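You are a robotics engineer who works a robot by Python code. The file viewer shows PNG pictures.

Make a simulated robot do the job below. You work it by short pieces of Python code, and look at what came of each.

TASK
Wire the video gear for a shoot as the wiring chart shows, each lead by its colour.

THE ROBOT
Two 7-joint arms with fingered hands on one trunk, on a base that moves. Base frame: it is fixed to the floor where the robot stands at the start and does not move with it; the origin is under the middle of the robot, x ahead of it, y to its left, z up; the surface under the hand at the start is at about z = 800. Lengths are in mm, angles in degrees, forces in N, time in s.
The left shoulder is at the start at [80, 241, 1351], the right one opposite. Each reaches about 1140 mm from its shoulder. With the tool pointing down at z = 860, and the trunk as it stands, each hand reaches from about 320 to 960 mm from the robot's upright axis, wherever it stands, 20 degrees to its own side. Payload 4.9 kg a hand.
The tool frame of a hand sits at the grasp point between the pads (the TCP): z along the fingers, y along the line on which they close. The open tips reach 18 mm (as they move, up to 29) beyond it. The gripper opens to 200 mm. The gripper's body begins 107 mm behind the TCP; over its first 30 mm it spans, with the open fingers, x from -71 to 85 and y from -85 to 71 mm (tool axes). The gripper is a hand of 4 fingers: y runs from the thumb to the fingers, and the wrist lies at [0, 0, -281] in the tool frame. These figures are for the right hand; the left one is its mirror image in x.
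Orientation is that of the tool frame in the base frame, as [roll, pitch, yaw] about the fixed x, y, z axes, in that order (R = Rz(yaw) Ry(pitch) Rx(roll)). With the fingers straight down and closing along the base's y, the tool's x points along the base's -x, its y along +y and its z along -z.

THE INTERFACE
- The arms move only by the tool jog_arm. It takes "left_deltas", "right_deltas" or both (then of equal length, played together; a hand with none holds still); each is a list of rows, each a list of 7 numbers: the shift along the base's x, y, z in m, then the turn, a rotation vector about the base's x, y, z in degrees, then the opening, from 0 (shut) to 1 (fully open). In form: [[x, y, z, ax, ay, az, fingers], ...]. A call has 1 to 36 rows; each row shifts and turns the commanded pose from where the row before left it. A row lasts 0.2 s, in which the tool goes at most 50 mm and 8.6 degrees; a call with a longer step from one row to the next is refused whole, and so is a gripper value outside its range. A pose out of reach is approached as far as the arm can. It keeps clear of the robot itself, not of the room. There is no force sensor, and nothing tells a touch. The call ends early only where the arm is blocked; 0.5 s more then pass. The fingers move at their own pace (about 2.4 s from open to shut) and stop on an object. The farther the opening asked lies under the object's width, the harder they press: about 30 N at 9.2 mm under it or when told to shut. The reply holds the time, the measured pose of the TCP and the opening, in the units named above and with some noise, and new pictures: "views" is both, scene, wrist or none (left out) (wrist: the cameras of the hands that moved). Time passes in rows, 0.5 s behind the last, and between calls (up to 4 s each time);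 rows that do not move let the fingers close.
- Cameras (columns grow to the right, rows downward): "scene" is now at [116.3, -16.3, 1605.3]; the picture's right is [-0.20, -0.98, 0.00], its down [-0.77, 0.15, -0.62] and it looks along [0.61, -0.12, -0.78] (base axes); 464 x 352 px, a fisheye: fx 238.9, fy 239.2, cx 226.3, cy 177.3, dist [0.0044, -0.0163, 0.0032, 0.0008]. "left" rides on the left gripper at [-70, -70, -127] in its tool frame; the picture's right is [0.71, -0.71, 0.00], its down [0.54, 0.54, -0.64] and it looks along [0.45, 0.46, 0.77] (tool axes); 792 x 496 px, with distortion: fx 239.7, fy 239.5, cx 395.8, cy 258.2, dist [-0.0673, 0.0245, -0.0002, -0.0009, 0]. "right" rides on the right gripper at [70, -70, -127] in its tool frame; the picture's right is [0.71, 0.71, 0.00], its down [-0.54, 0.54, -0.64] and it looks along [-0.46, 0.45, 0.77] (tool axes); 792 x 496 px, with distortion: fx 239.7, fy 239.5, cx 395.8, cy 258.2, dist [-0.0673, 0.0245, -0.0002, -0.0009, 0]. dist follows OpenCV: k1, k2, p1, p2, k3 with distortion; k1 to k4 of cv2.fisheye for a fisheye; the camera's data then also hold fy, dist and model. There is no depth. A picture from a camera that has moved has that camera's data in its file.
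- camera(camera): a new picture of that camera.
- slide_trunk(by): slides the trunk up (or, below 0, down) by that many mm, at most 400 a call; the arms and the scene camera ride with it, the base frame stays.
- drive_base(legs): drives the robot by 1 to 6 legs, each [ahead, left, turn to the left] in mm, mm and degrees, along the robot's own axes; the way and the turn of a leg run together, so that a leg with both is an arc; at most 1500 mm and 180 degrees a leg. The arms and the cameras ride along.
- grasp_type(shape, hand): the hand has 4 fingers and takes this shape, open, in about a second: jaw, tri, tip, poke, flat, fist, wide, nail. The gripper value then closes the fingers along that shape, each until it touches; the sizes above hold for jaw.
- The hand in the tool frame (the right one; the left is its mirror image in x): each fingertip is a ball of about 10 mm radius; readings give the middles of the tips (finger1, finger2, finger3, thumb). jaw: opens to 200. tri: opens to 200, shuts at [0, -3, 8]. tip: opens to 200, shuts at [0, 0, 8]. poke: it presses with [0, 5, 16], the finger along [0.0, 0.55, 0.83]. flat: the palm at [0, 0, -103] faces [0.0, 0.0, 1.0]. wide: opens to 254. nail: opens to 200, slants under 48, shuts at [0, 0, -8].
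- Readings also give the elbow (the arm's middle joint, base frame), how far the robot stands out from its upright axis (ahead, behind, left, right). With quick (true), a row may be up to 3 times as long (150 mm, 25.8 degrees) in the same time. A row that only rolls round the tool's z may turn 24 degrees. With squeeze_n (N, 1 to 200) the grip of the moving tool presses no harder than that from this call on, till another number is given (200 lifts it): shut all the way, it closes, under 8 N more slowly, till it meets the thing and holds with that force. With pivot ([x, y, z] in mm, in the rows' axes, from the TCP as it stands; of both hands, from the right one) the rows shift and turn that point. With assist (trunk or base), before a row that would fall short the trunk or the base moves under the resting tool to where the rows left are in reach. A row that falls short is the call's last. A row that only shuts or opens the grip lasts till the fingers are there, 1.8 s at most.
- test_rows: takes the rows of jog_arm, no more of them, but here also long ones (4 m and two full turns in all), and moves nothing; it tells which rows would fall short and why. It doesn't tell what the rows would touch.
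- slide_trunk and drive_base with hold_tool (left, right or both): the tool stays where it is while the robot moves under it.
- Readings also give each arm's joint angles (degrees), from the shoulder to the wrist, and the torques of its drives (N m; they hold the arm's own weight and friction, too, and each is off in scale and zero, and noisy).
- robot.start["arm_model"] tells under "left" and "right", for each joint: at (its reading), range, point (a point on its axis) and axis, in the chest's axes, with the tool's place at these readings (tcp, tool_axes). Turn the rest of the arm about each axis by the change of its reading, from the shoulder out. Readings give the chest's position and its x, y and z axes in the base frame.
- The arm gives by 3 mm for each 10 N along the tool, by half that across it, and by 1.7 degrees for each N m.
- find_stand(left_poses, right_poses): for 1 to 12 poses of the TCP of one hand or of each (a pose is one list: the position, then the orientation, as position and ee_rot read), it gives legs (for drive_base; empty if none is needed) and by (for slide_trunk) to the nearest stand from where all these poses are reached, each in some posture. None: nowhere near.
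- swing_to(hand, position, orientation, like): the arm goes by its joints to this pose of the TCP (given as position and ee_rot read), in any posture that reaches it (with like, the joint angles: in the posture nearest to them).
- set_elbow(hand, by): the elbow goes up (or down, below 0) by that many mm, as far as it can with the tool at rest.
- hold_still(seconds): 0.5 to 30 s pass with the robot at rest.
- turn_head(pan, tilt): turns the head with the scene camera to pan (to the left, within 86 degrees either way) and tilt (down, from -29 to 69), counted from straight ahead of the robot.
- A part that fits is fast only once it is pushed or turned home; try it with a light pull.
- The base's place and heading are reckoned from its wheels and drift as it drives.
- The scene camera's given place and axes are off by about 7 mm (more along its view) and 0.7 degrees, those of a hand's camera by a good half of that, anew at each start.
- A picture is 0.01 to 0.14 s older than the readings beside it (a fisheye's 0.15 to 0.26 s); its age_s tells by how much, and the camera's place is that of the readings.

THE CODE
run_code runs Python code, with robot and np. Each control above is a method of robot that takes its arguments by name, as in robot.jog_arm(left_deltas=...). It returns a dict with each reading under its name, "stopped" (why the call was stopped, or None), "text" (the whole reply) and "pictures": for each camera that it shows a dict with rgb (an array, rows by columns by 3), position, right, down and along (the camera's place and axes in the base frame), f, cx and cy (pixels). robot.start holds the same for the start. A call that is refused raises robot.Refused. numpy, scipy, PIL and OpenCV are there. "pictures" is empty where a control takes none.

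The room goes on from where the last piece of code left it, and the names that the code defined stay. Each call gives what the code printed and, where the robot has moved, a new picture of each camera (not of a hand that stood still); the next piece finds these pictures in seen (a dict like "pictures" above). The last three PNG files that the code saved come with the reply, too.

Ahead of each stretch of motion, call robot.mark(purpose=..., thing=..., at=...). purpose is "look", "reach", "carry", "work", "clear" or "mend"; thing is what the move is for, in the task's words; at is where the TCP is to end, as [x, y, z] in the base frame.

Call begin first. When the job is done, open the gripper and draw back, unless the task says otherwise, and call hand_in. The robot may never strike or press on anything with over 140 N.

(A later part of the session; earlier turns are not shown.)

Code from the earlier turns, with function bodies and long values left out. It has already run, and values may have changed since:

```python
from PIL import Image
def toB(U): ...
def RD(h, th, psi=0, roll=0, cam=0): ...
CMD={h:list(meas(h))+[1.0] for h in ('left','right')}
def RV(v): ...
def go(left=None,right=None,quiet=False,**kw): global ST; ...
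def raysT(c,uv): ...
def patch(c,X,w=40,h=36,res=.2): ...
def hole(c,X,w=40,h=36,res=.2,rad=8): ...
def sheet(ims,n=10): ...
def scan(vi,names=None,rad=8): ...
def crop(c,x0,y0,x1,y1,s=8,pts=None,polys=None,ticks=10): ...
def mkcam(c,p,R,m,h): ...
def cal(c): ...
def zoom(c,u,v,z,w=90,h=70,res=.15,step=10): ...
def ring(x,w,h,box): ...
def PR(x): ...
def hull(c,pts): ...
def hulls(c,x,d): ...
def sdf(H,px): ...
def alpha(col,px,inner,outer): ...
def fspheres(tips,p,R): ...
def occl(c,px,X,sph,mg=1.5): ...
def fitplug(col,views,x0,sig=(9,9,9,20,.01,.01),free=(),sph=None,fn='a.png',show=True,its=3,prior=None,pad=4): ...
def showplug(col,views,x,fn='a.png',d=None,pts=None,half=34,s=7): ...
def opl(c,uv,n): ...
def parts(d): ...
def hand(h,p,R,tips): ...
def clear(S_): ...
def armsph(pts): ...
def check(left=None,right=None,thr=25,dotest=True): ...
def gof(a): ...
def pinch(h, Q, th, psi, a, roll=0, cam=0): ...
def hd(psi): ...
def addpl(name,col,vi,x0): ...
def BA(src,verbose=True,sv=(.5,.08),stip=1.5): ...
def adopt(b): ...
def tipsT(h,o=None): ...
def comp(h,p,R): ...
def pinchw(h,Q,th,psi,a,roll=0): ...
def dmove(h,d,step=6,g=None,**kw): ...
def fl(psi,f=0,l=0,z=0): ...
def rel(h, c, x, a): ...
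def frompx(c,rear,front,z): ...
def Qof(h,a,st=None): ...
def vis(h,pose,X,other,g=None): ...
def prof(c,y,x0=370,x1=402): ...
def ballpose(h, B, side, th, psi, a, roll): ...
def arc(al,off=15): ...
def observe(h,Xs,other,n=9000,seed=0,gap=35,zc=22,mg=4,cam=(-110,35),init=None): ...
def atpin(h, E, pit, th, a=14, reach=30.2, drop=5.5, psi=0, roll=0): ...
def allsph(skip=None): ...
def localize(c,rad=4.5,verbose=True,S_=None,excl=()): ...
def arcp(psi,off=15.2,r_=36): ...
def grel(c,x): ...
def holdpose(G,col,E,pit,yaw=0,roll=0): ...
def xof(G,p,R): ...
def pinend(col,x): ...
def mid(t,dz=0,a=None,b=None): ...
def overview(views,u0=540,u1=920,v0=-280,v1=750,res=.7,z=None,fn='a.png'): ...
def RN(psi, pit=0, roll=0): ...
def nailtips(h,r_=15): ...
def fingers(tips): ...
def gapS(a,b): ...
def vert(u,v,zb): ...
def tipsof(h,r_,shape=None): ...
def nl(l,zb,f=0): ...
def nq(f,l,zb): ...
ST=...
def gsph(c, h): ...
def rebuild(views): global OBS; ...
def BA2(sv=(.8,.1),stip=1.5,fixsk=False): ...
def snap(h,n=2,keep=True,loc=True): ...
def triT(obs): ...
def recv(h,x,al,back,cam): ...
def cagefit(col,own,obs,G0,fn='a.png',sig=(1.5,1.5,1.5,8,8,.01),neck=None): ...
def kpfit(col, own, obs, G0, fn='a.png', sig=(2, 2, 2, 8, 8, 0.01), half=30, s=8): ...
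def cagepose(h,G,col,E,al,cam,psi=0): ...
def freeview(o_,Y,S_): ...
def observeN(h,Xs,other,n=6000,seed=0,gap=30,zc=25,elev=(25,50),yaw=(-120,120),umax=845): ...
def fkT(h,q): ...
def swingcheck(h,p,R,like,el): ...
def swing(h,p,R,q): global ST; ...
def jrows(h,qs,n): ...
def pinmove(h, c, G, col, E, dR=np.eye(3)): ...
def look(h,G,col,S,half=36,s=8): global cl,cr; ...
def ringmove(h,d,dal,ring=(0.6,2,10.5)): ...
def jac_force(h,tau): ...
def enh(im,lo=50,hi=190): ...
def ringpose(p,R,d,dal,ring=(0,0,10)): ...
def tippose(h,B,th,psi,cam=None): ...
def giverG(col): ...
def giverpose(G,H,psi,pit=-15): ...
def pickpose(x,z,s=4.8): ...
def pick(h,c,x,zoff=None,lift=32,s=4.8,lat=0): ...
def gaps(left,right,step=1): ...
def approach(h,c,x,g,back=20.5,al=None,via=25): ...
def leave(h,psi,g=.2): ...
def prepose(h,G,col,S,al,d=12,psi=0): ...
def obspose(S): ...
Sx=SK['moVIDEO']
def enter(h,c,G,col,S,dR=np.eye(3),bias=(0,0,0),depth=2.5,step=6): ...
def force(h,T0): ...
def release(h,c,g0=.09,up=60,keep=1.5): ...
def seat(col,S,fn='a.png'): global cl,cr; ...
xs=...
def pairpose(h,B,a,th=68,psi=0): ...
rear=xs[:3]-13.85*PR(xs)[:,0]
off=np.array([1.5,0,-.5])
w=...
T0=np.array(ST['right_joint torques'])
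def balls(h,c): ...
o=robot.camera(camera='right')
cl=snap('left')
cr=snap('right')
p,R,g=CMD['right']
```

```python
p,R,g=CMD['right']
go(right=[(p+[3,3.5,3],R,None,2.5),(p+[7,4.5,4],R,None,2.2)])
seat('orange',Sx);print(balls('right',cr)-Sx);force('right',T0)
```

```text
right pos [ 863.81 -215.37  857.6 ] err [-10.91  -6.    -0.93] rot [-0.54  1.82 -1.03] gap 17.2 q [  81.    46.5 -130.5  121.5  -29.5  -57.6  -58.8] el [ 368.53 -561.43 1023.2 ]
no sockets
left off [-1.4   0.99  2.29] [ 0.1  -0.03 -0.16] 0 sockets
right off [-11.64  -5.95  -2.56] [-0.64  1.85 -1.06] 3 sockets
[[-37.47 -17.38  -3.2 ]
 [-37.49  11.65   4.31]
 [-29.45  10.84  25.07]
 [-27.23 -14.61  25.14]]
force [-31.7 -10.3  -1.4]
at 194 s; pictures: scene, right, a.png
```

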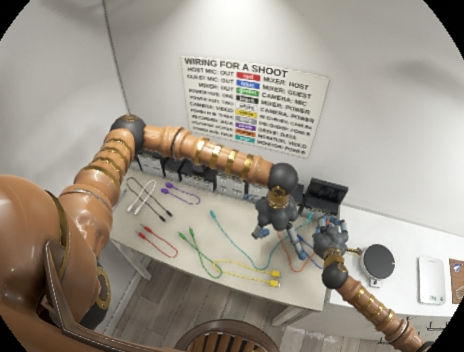

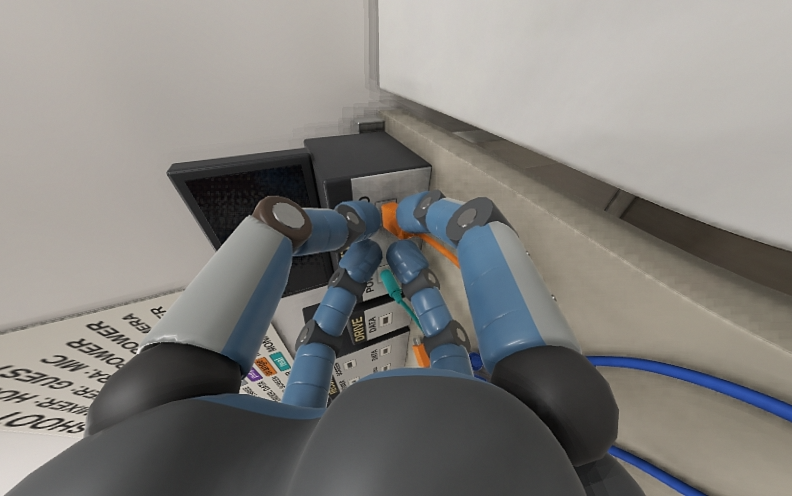

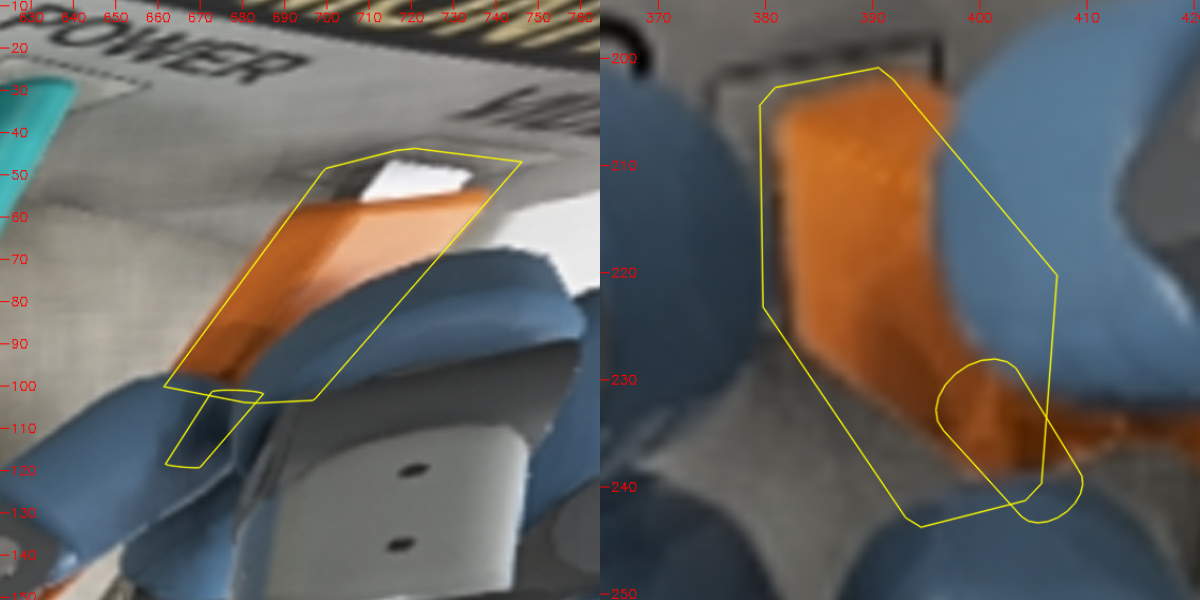

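```python
p,R,g=CMD['right']
w=[(p+[-16,-6,0],R,None,8),(*pairpose('right',Sx+[-45,-5,1],22,72,2),6,3),(*pairpose('right',Sx+[-27.5,-4,0.5],22,73,2),6,3)]
check(right=w,dotest=False)
go(right=w)
seat('orange',Sx);print(balls('right',cr)-Sx);T0=np.array(ST['right_joint torques'])
```

```text
{('right', 'table'): (14.5, 7.0, 12.0), ('right', 'mon'): (4.1, 7.0, 54.0), ('right', 'cab'): (11.2, 7.0, 12.0), 'hands': (39.3, 4.0)}
right qmin [  80.   46. -134.  118.  -40.  -57.  -57.    0.] qmax [  83.   47. -130.  121.  -31.  -55.  -49.    0.] end [  80.   47. -132.  118.  -40.  -56.  -49.    0.]
right pos [ 876.77 -217.75  860.7 ] err [ 2.14 -0.22 -2.03] rot [ 0.05  0.38 -0.05] gap 42.9 q [  84.4   43.6 -132.1  118.5  -40.3  -53.1  -53.7] el [ 350.26 -548.24 1006.8 ]
no sockets
left off [-1.55  1.61  2.03] [ 0.12  0.07 -0.03] 0 sockets
right off [ 2.2  -0.8  -2.08] [0.06 0.37 0.03] 3 sockets
[[-24.37 -25.54  -0.16]
 [-25.55  17.09  -2.06]
 [-13.5   17.67  39.88]
 [-10.91 -26.18  39.43]]
at 196 s; pictures: scene, right, a.png
```

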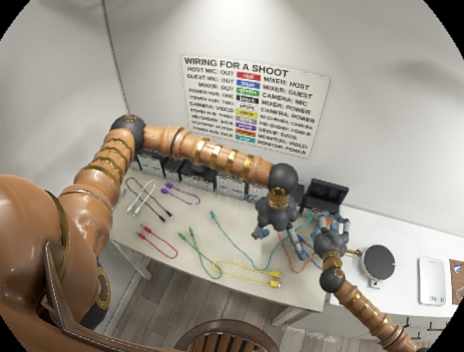

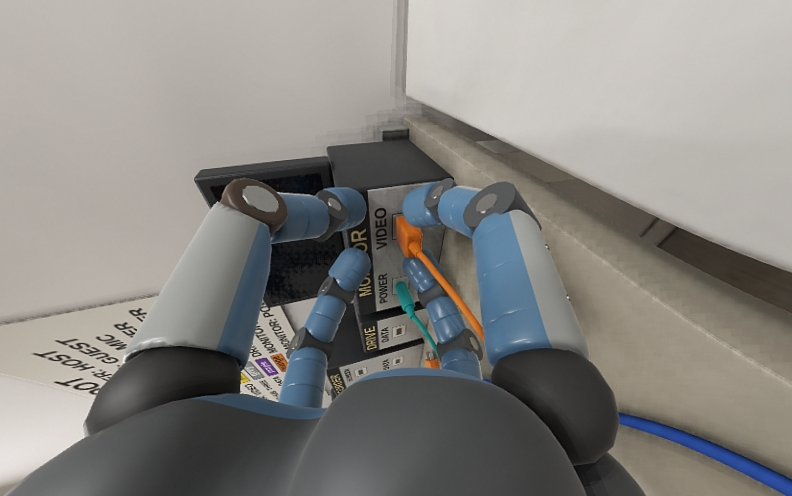

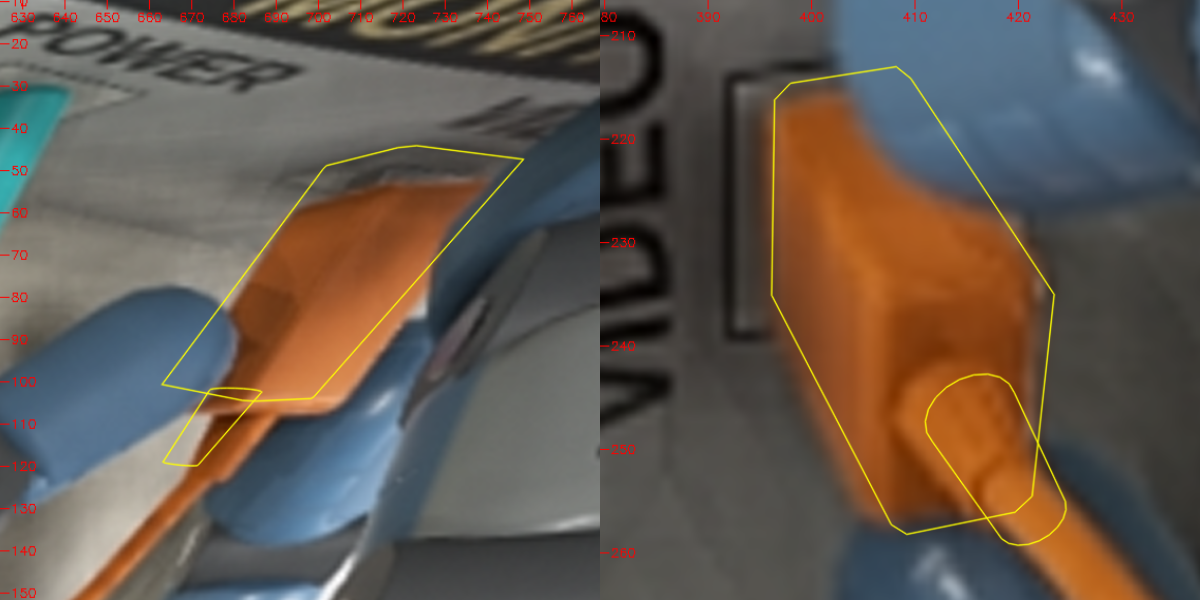

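```python
p,R,g=CMD['right'];pr_=(15.5,15.5,8)
go(right=[(*ringpose(p,R,[0,1.5,-4],-3,ring=pr_),.17,3,2),(None,None,0)],squeeze_n=10,quiet=True)
p,R,g=CMD['right'];print(ST['right_fingertips'])
go(right=[(p+[2,3.5,0],R,None,2.1),(p+[9,4,0],R,None,2.4)])
seat('orange',Sx);print(balls('right',cr)-Sx);force('right',T0)
```

```text
[[20.0, -1.7, 4.7], [-3.0, 24.2, 6.1], [-15.1, 0.9, 1.4], [-0.3, -20.1, 3.3]]
right pos [ 882.59 -214.03  858.5 ] err [ 0.18 -2.   -0.14] rot [-0.31  0.07  0.19] gap 36.1 q [  84.7   41.8 -132.7  115.8  -46.6  -51.4  -50.5] el [ 347.27 -536.05  996.8 ]
no sockets
left off [-1.58  1.65  1.99] [ 0.12  0.08 -0.02] 0 sockets
right off [ 0.77 -1.81 -0.8 ] [-0.24  0.06  0.11] 3 sockets
[[-18.59 -18.27   6.68]
 [-20.08  16.77   6.09]
 [-16.79  11.15  28.31]
 [-12.95 -14.01  32.25]]
force [-5.9 -2.7 -2.2]
at 204 s; pictures: scene, right, a.png
```

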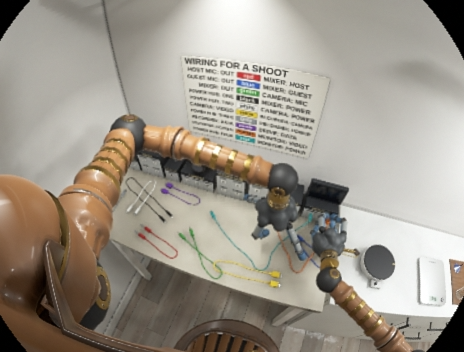

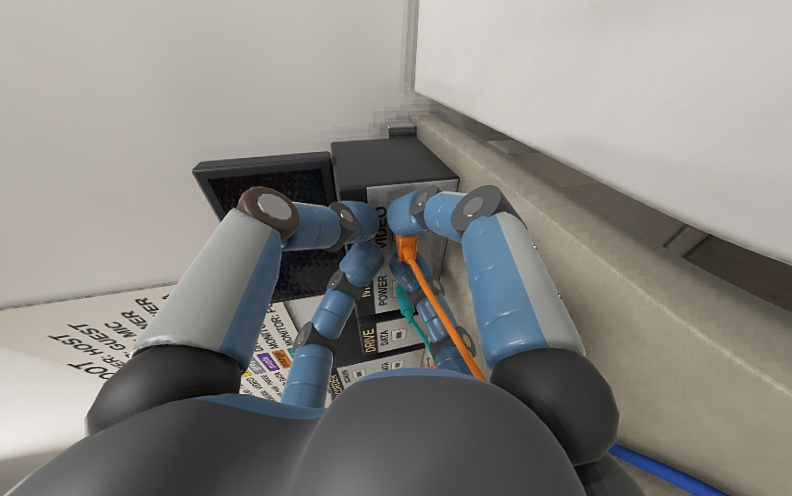

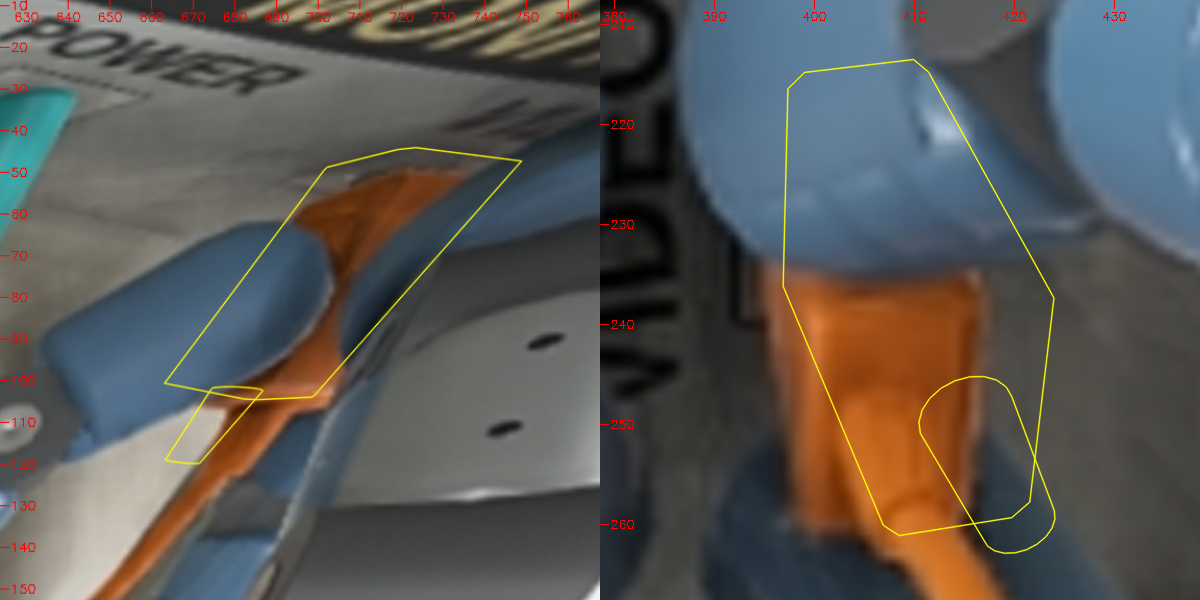

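```python
p,R,g=CMD['right']
go(right=[(p+[1,1,-6],R,None,2.1),(p+[5.5,1,-6],R,None,2.4)])
seat('orange',Sx);print(balls('right',cr)-Sx);force('right',T0)
```

```text
right pos [ 886.22 -212.32  852.7 ] err [-1.69 -1.29  0.06] rot [-0.15 -0.11 -0.05] gap 36.6 q [  84.1   41.1 -132.3  114.3  -47.4  -50.9  -49.7] el [ 348.58 -533.75  996.4 ]
no sockets
left off [-1.8   1.36  2.13] [ 0.12  0.07 -0.03] 0 sockets
right off [-1.08 -1.91 -1.14] [-0.15 -0.09 -0.02] 3 sockets
[[-15.51 -16.8    1.04]
 [-16.79  18.03   0.97]
 [-13.13  12.03  22.  ]
 [-10.31 -11.07  23.21]]
force [-8.9 -4.5  0.5]
at 208 s; pictures: scene, right, a.png
```

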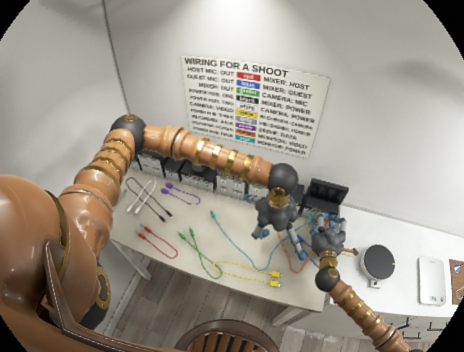

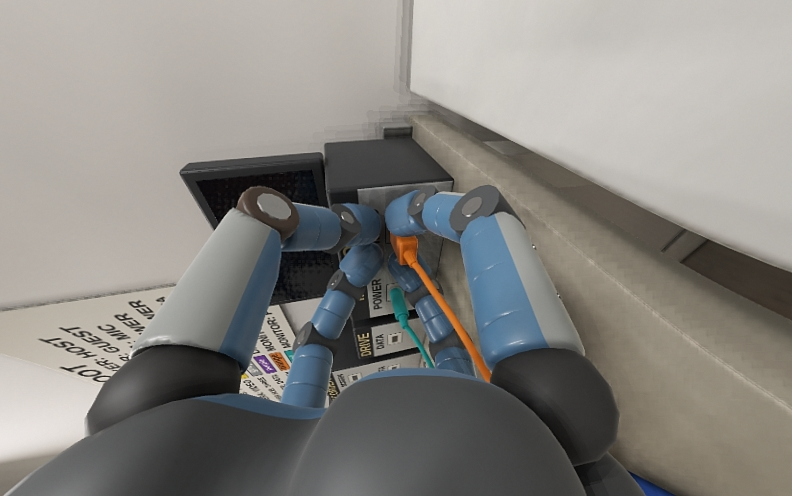

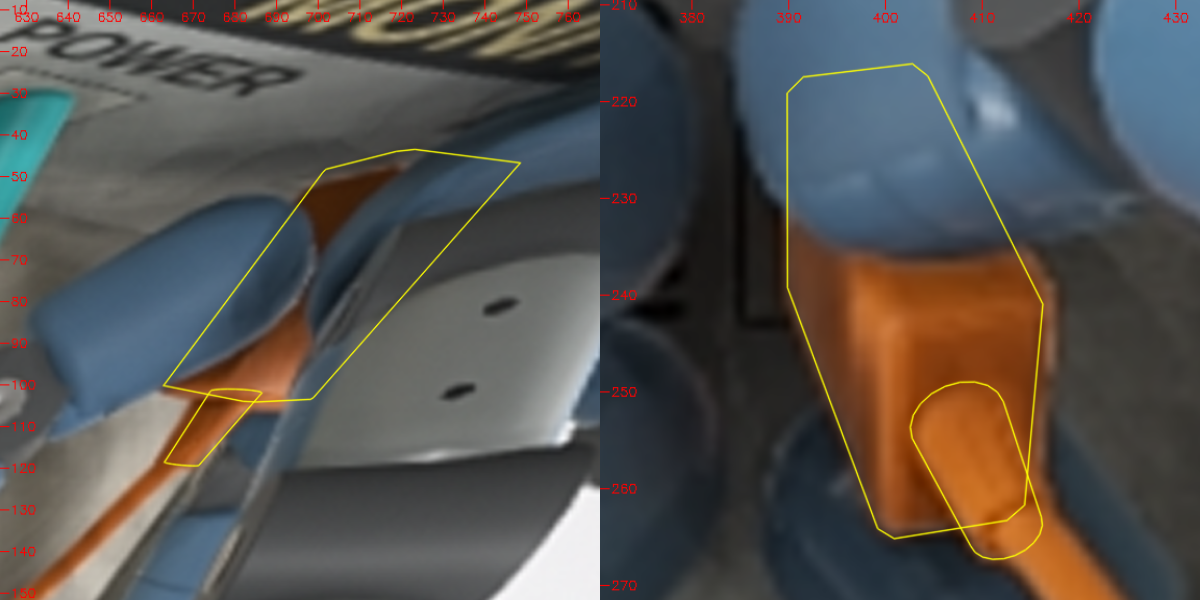

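```python
p,R,g=CMD['right']
w=[(p+[0,0,2.5],R,.21,3),(p+[-2,0,6],R,.21,4),(*pairpose('right',Sx+[-45,1.2,0.5],21.5,72,0),7,2),(*pairpose('right',Sx+[-44,1.2,1.5],12.7,70,0),4,3),(None,None,None),(None,None,None)]
go(right=w,squeeze_n=200)
seat('orange',Sx);print(balls('right',cr)-Sx);T0=np.array(ST['right_joint torques'])
Image.fromarray(crop(cl,670,30,770,80,12)).save('b.png')
```

```text
right pos [ 857.84 -213.    854.6 ] err [ 1.67 -0.71 -0.43] rot [-0.19 -0.12  0.02] gap 18.3 q [  85.    42.7 -134.2  120.3  -38.9  -57.8  -55.5] el [ 343.44 -542.88 1002.9 ]
no sockets
left off [-1.44  1.68  1.84] [ 0.12  0.08 -0.02] 0 sockets
right off [ 1.32 -0.6  -1.71] [-0.23 -0.16  0.06] 3 sockets
[[-45.08  -8.13   5.73]
 [-44.1    8.27   6.05]
 [-38.89   6.57  20.8 ]
 [-39.    -7.36  20.22]]
at 212 s; pictures: scene, right, a.png, b.png
```

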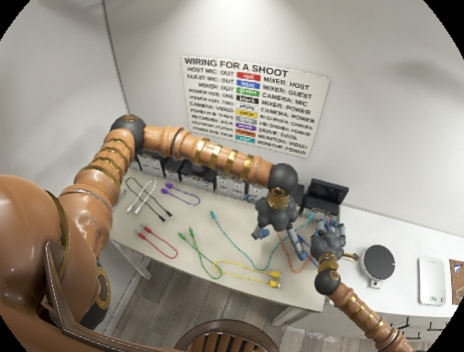

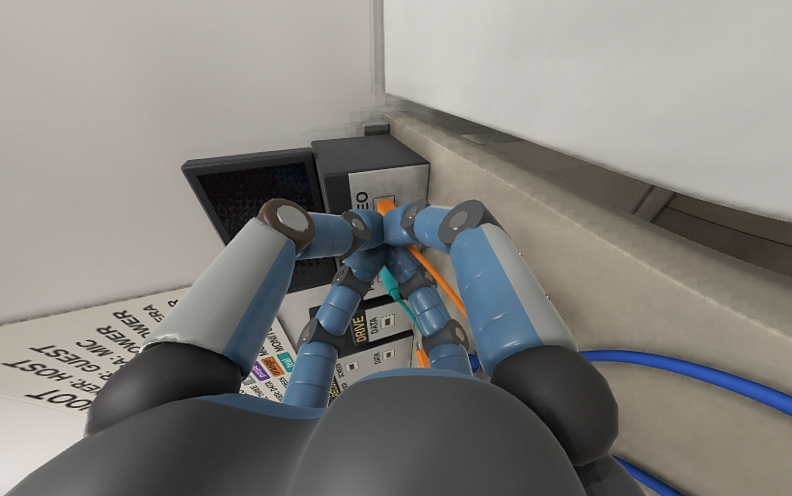

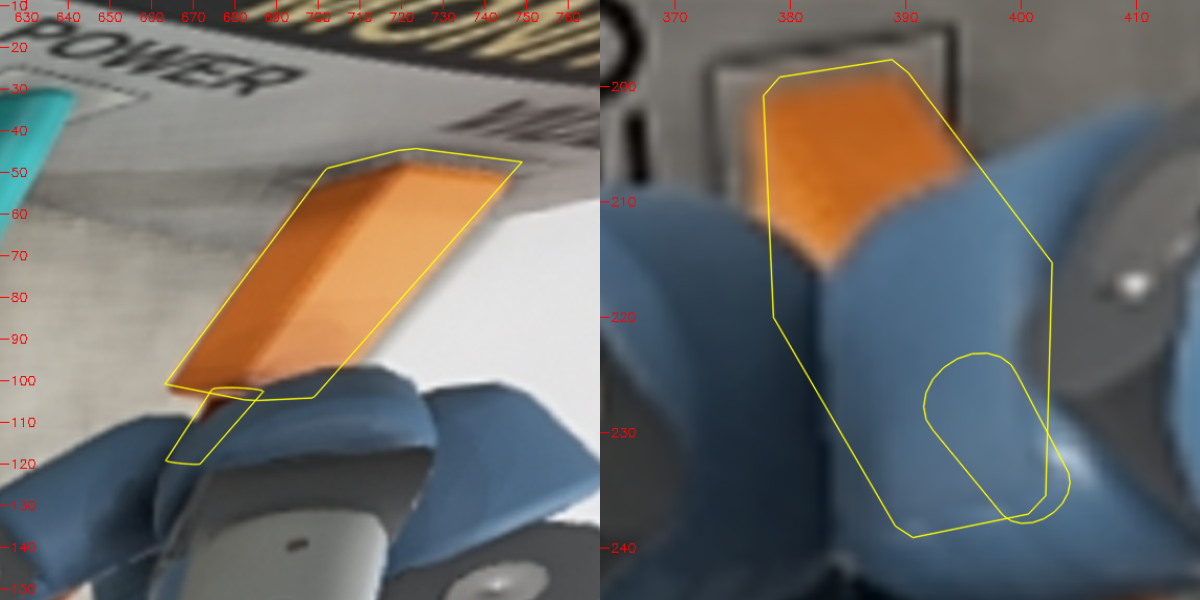

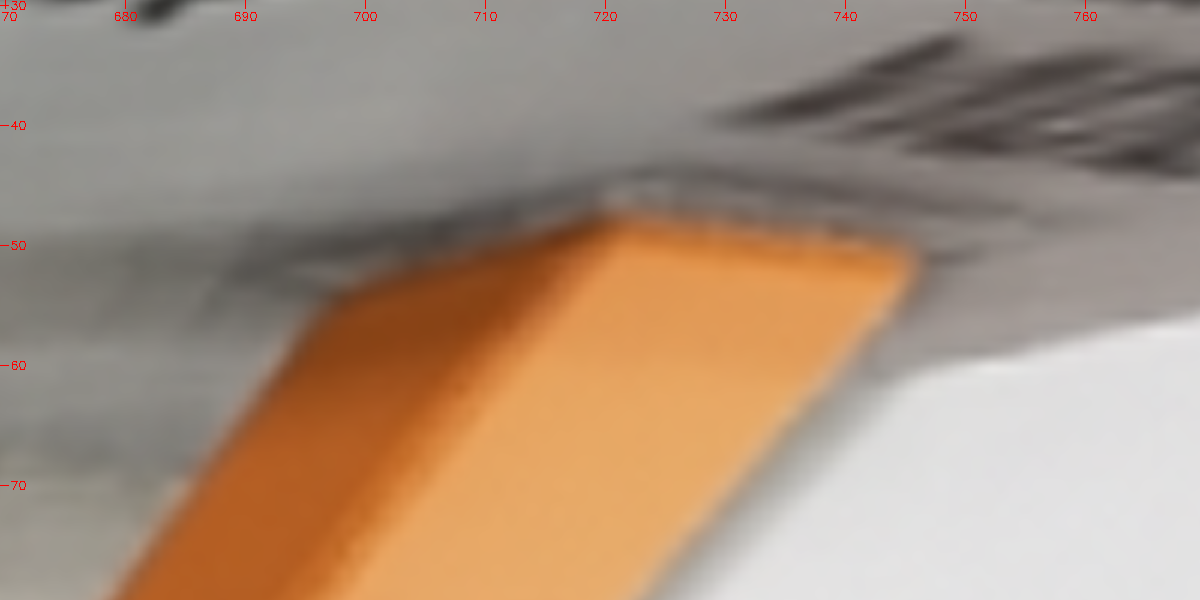

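```python
p,R,g=CMD['right']
go(right=[(p+[0,0,2.5],R,.1,3),(None,None,None),(p+[5,0,2.5],R,.1,5)],quiet=True)
cr=snap('right');print(balls('right',cr)-Sx)
b=(balls('right',cr)-Sx)[:2].mean(0);p,R,g=CMD['right']
go(right=[(p+[-b[0]-37+7,-b[1],-b[2]*.8],R,None,2.4)])
seat('orange',Sx);print(balls('right',cr)-Sx);force('right',T0)
Image.fromarray(crop(cl,670,30,770,80,12)).save('b.png')
```

```text
right off [ 1.81  0.13 -1.28] [-0.2  -0.03  0.05] 3 sockets
[[-37.38 -13.15   1.32]
 [-36.67  15.21   1.48]
 [-27.82  14.88  27.3 ]
 [-28.43 -12.91  27.41]]
right pos [ 862.71 -212.76  856.2 ] err [-5.49  0.55 -0.21] rot [-0.07  0.55  0.12] gap 22.0 q [  83.7   42.7 -132.4  120.   -36.7  -57.8  -56.5] el [ 353.11 -542.11 1005.9 ]
no sockets
left off [-1.6   1.34  1.91] [ 0.1   0.05 -0.07] 0 sockets
right off [-4.41  0.37 -1.36] [-0.06  0.53  0.17] 3 sockets
[[-37.15 -12.91  -0.84]
 [-36.42  15.88   1.01]
 [-26.95  14.09  26.01]
 [-27.5  -13.7   26.05]]
force [-17.5   1.1   2.9]
at 215 s; pictures: scene, right, a.png, b.png
```

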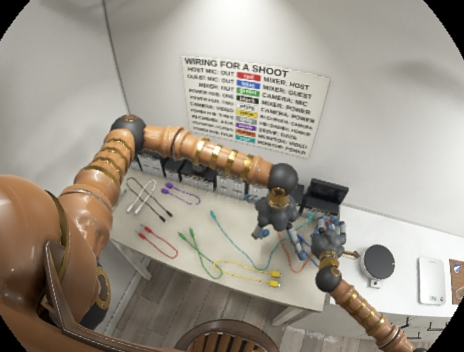

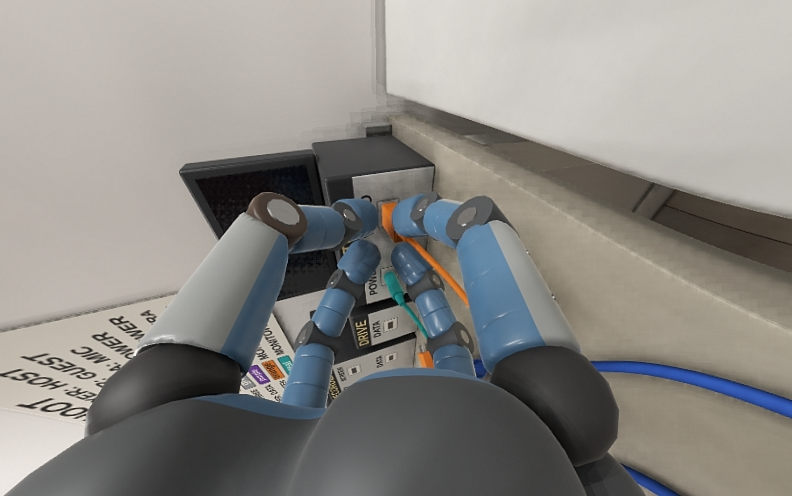

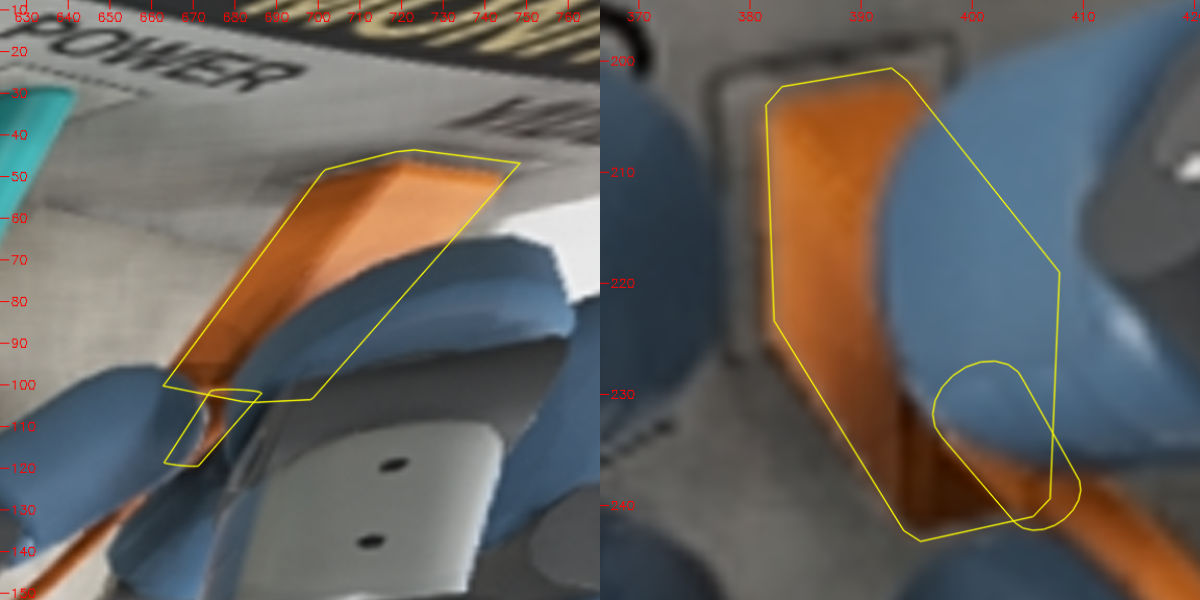

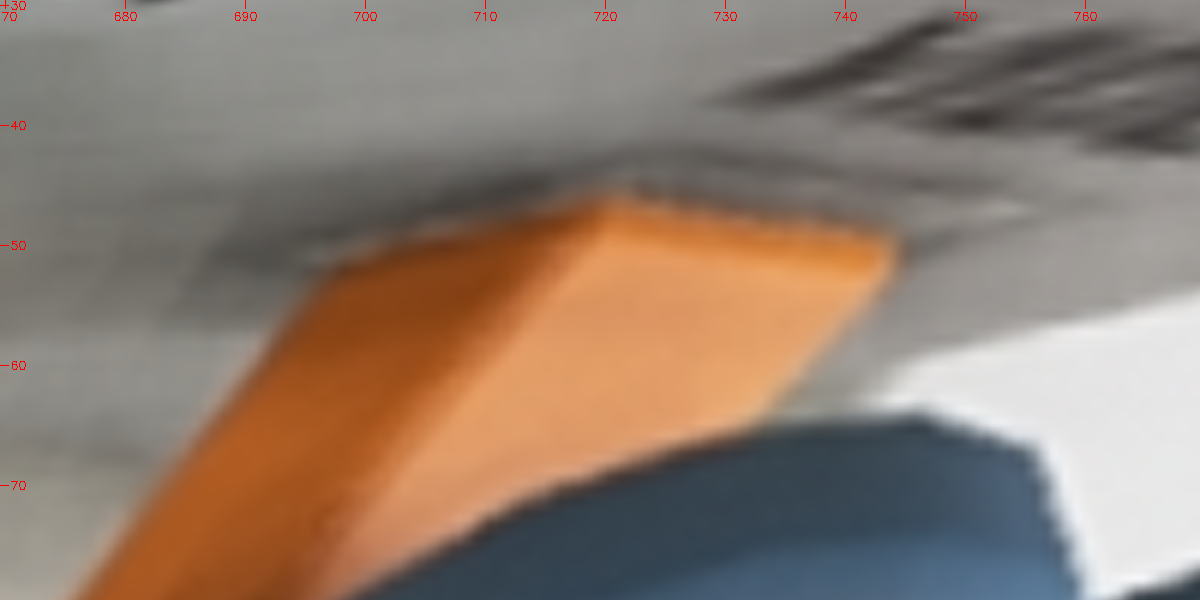

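```python
p,R,g=CMD['right']
go(right=[(p+[4,0,0.5],R,None,2)])
seat('orange',Sx);print(balls('right',cr)-Sx);force('right',T0)
Image.fromarray(crop(cl,670,30,770,80,12)).save('b.png')
```

```text
right pos [ 863.98 -212.35  857.4 ] err [-8.22  0.96  0.49] rot [0.13 1.11 0.15] gap 21.3 q [  83.2   42.9 -131.9  120.2  -35.4  -58.1  -57.1] el [ 354.62 -541.9  1003.6 ]
no sockets
left off [-1.84  1.4   2.19] [0.1  0.04 0.03] 0 sockets
right off [-8.49  0.64 -0.92] [0.03 1.14 0.14] 3 sockets
[[-38.43 -13.18  -0.61]
 [-37.07  14.69   1.43]
 [-26.92  14.34  26.84]
 [-27.49 -13.45  26.85]]
force [-32.7  -0.2   2.1]
at 216 s; pictures: scene, a.png, b.png
```

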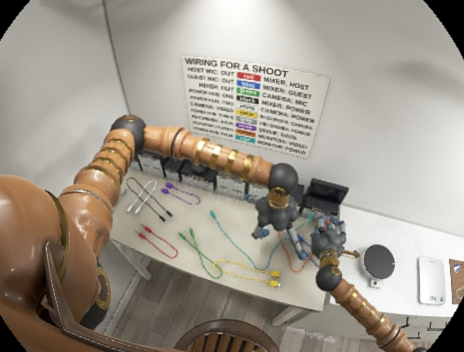

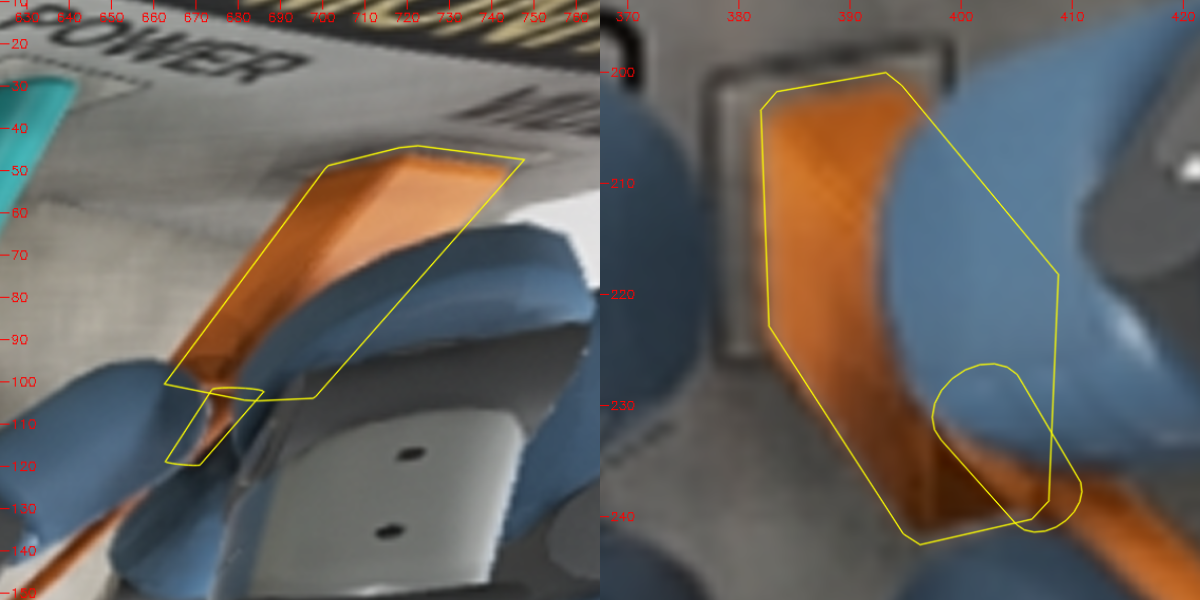

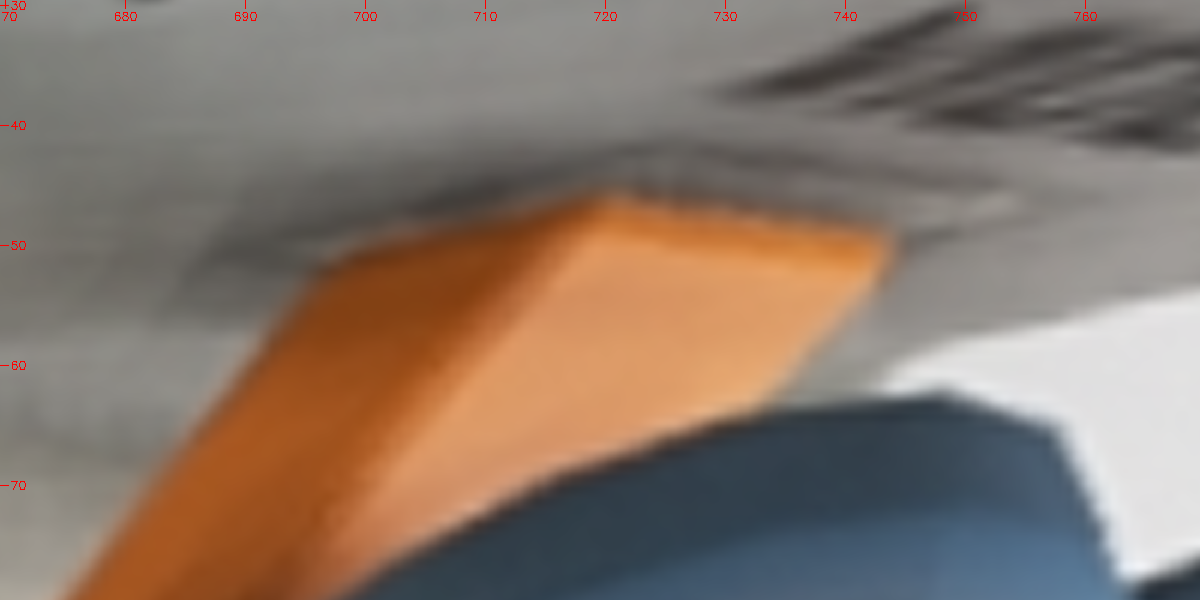

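```python
p,R,g=CMD['right']
w=[(p+[-16,0,0],R,.1,8),(*ringpose(p,R,[-34,0,14],4),.2,12,4),(*ringpose(p,R,[-80,0,65],22),.2,25,8)]
robot.mark(purpose='clear',thing='orange plug in MONITOR VIDEO',at=toB(w[-1][0]).tolist())
go(right=w)
seat('orange',Sx)
overview([cl,cr],u0=560,u1=920,v0=-290,v1=200,res=.42,fn='b.png');
cs=snap('scene');Image.fromarray(crop(cs,190,180,350,320,7,ticks=20)).save('c.png')
```

```text
right pos [ 795.88 -213.84  925.8 ] err [ 1.72 -0.52  0.62] rot [-0.06  0.09  0.21] gap 40.6 q [  79.2   47.8 -120.3  139.6   -1.1  -82.7  -73.6] el [ 384.74 -571.19 1035.7 ]
no sockets
left off [-0.25  1.78  1.55] [0.17 0.03 0.05] 0 sockets
right off [ 1.22 -0.98  0.37] [-0.02  0.06  0.19] 5 sockets
at 217 s; pictures: scene, right, a.png, b.png, c.png
```

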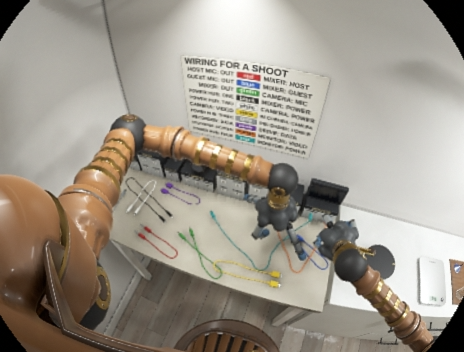

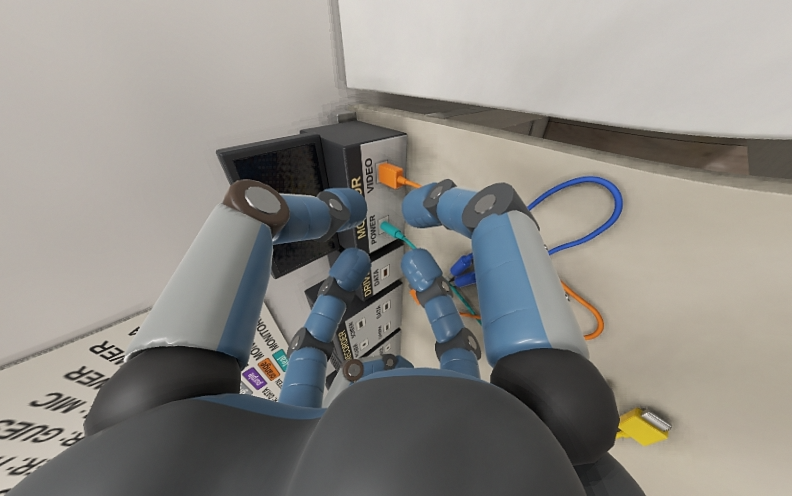

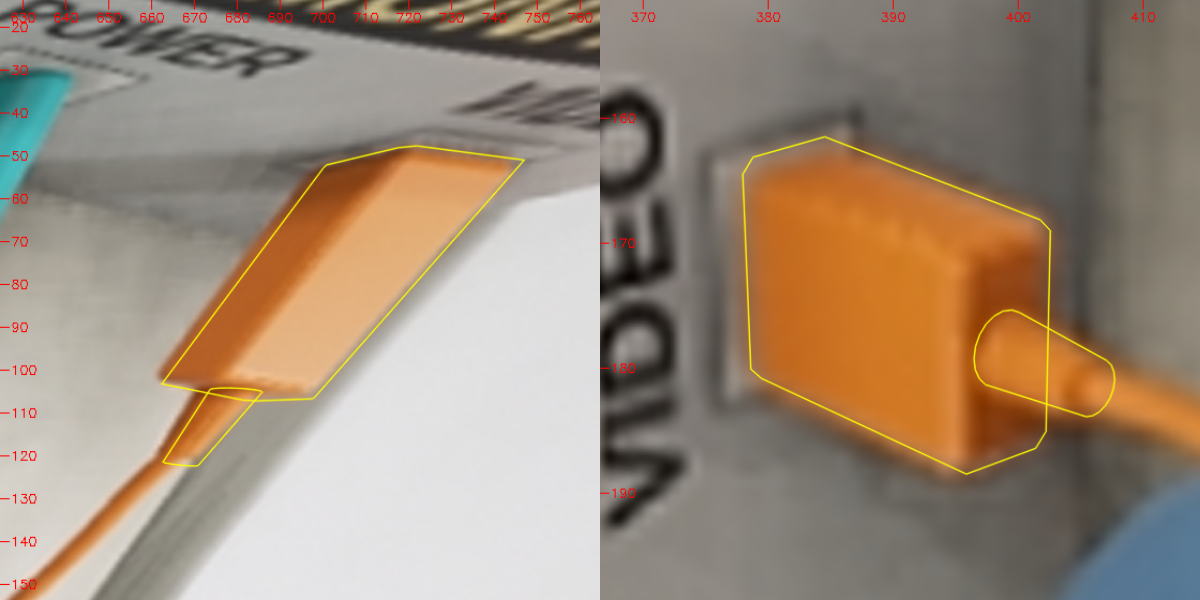

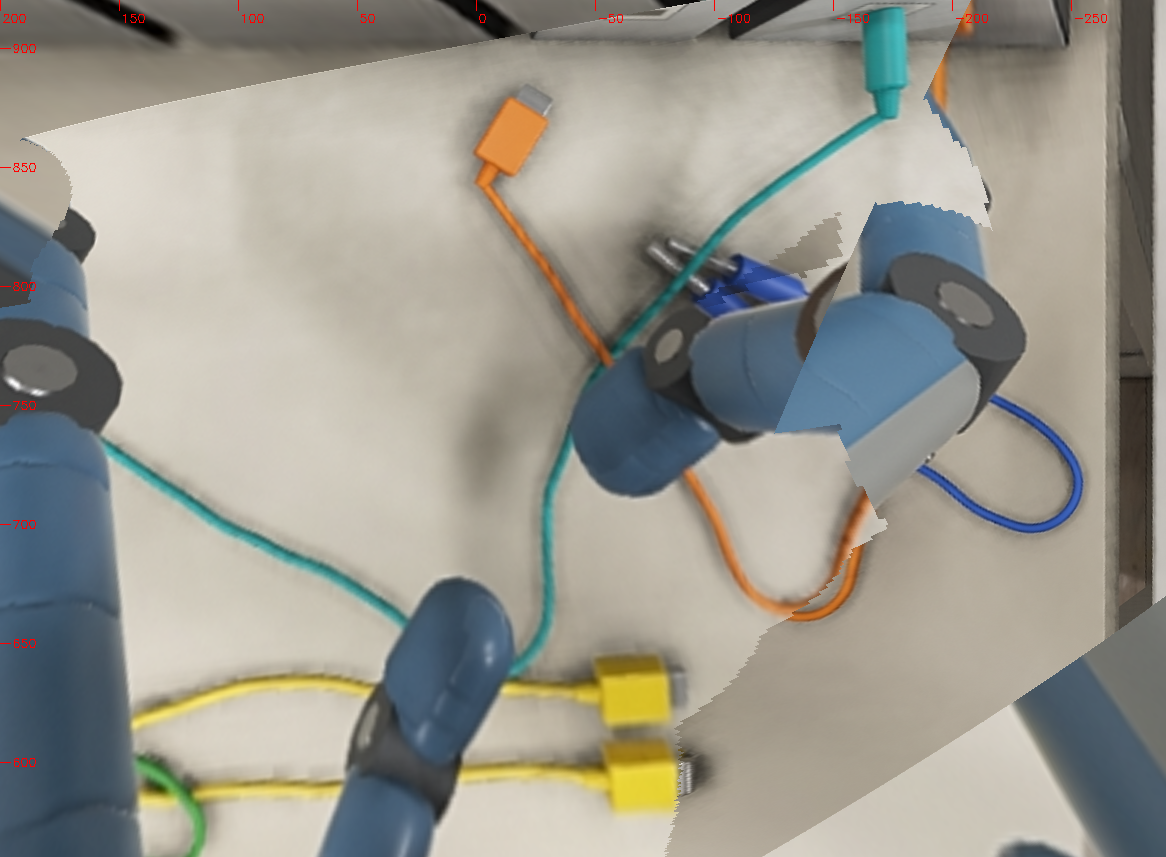

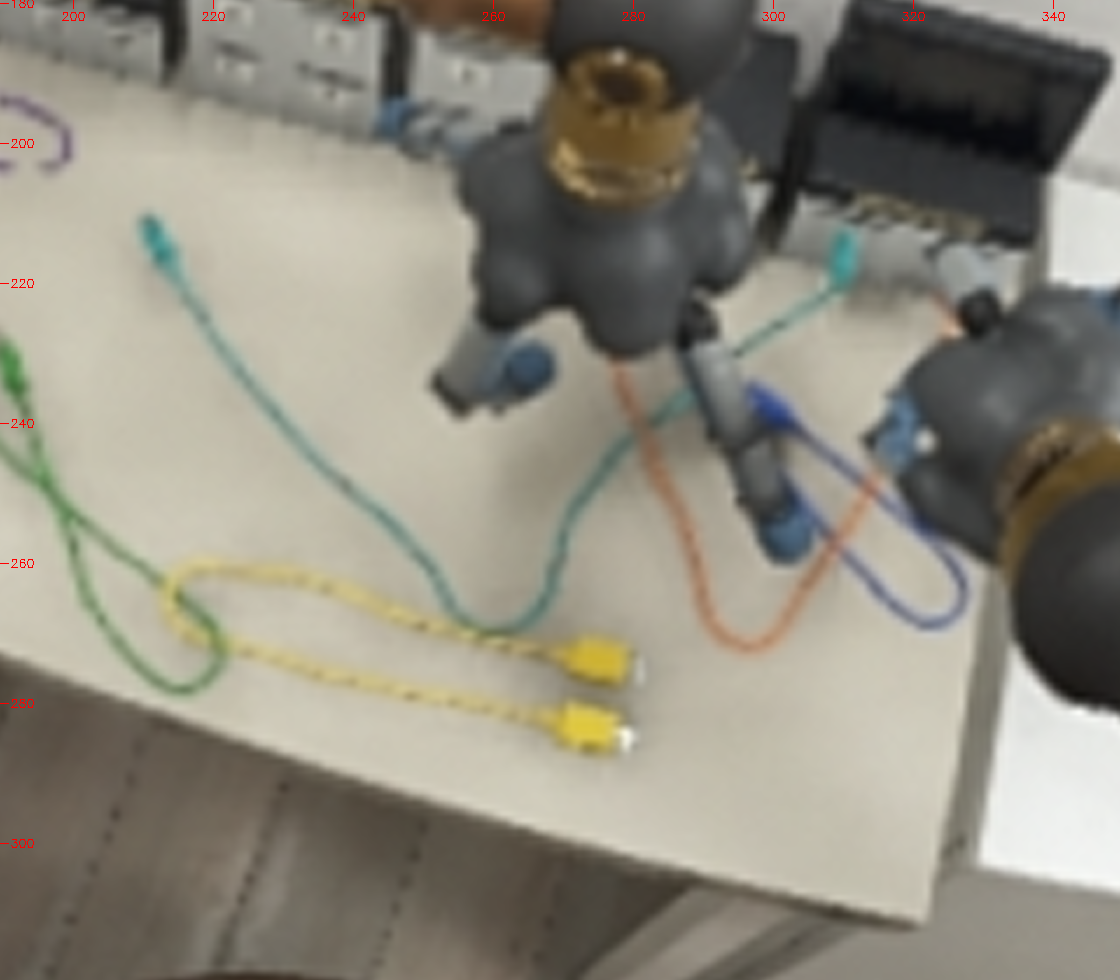

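```python
def tp(u,v,z,th=20,psi=10,h='right'): return tippose(h,(u,v,z),th,psi)
wl_=[((750,120,985),RN(-110,0),.16,35,8),((740,290,1010),RN(-85,0),.16,35,8)]
wr_=[(*tp(735,-222,870,22,0),0,20,8),(*tp(726,-226,830,15,0),0,20),(*tp(726,-226,809.5,15,0),0,11),(*tp(598,-226,809.5,10,0),0,22),(*tp(612,-222,850,10,0),0,25),(*tp(760,-110,870,20,10),0,45),(*tp(820,-52,840,20,15),0,30),(*tp(820,-52,809.5,20,15),0,11),(*tp(778,-2,809.5,20,20),0,17),(*tp(758,78,809.5,20,20),0,20),(*tp(758,70,850,22,20),0,22)]
check(left=wl_,right=wr_)
```

```text
{'hands': (23.7, 38.0), ('right', 'table'): (-2.1, 36.0, 0.0), ('right', 'cab'): (23.1, 8.0, 9.0)}
left qmin [  35.   76. -104.  120.   67.  -97. -124.    0.] qmax [  70.   77.  -91.  128.   78.  -83. -118.    0.] end [  70.   76.  -91.  128.   78.  -97. -118.    0.]
right qmin [  24.   45. -128.  111.    6. -104.  -84.    0.] qmax [ 86.  48. -93. 143.  33. -86. -73.   0.] end [ 26.  45. -93. 116.  27. -96. -74.   0.]
39 rows: every row is in reach
left
at 217 s; pictures: scene
```

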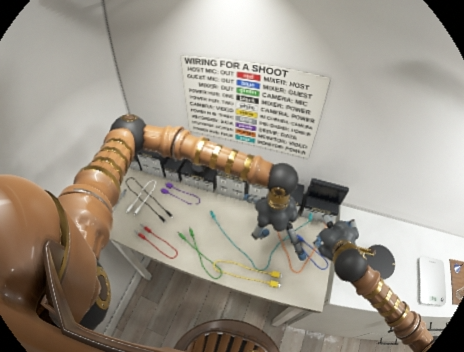

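```python
wl_=[((750,120,985),RN(-110,0),.16,35,8),((740,320,1010),RN(-85,0),.16,35,8)]
robot.mark(purpose='work',thing='blue lead, drawn out from under the other cords',at=toB([600,-226,818]).tolist())
go(left=wl_,right=wr_[:5]+[(*tp(790,-70,875,20,12),0,45)])
cr=snap('right');cl=snap('left');cs=snap('scene')
overview([cl,cr],u0=540,u1=920,v0=-290,v1=330,res=.5,fn='b.png');
Image.fromarray(crop(cs,190,180,350,320,6,ticks=20)).save('c.png')
```

```text
left pos [ 741.22  322.06 1010.6 ] err [1.22 2.06 0.6 ] rot [-0.03  0.3  -0.1 ] gap 32.4 q [  73.3   88.2  -97.2  127.4   84.3  -85.4 -120.3] el [ 470.99  633.37 1330.9 ]
right pos [796.31 -67.55 883.3 ] err [ 2.49  1.64 -1.64] rot [ 0.07  0.11 -0.05] gap 0.0 q [ 43.9  48.8 -95.8 123.   33.5 -97.3 -75.8] el [ 559.52 -469.5  1053.4 ]
right off [ 1.23  1.61 -1.41] [ 0.07  0.06 -0.08] 2 sockets
left off [1.53 1.48 0.2 ] [-0.04  0.21 -0.14] 6 sockets
at 223 s; pictures: scene, right, left, b.png, c.png
```

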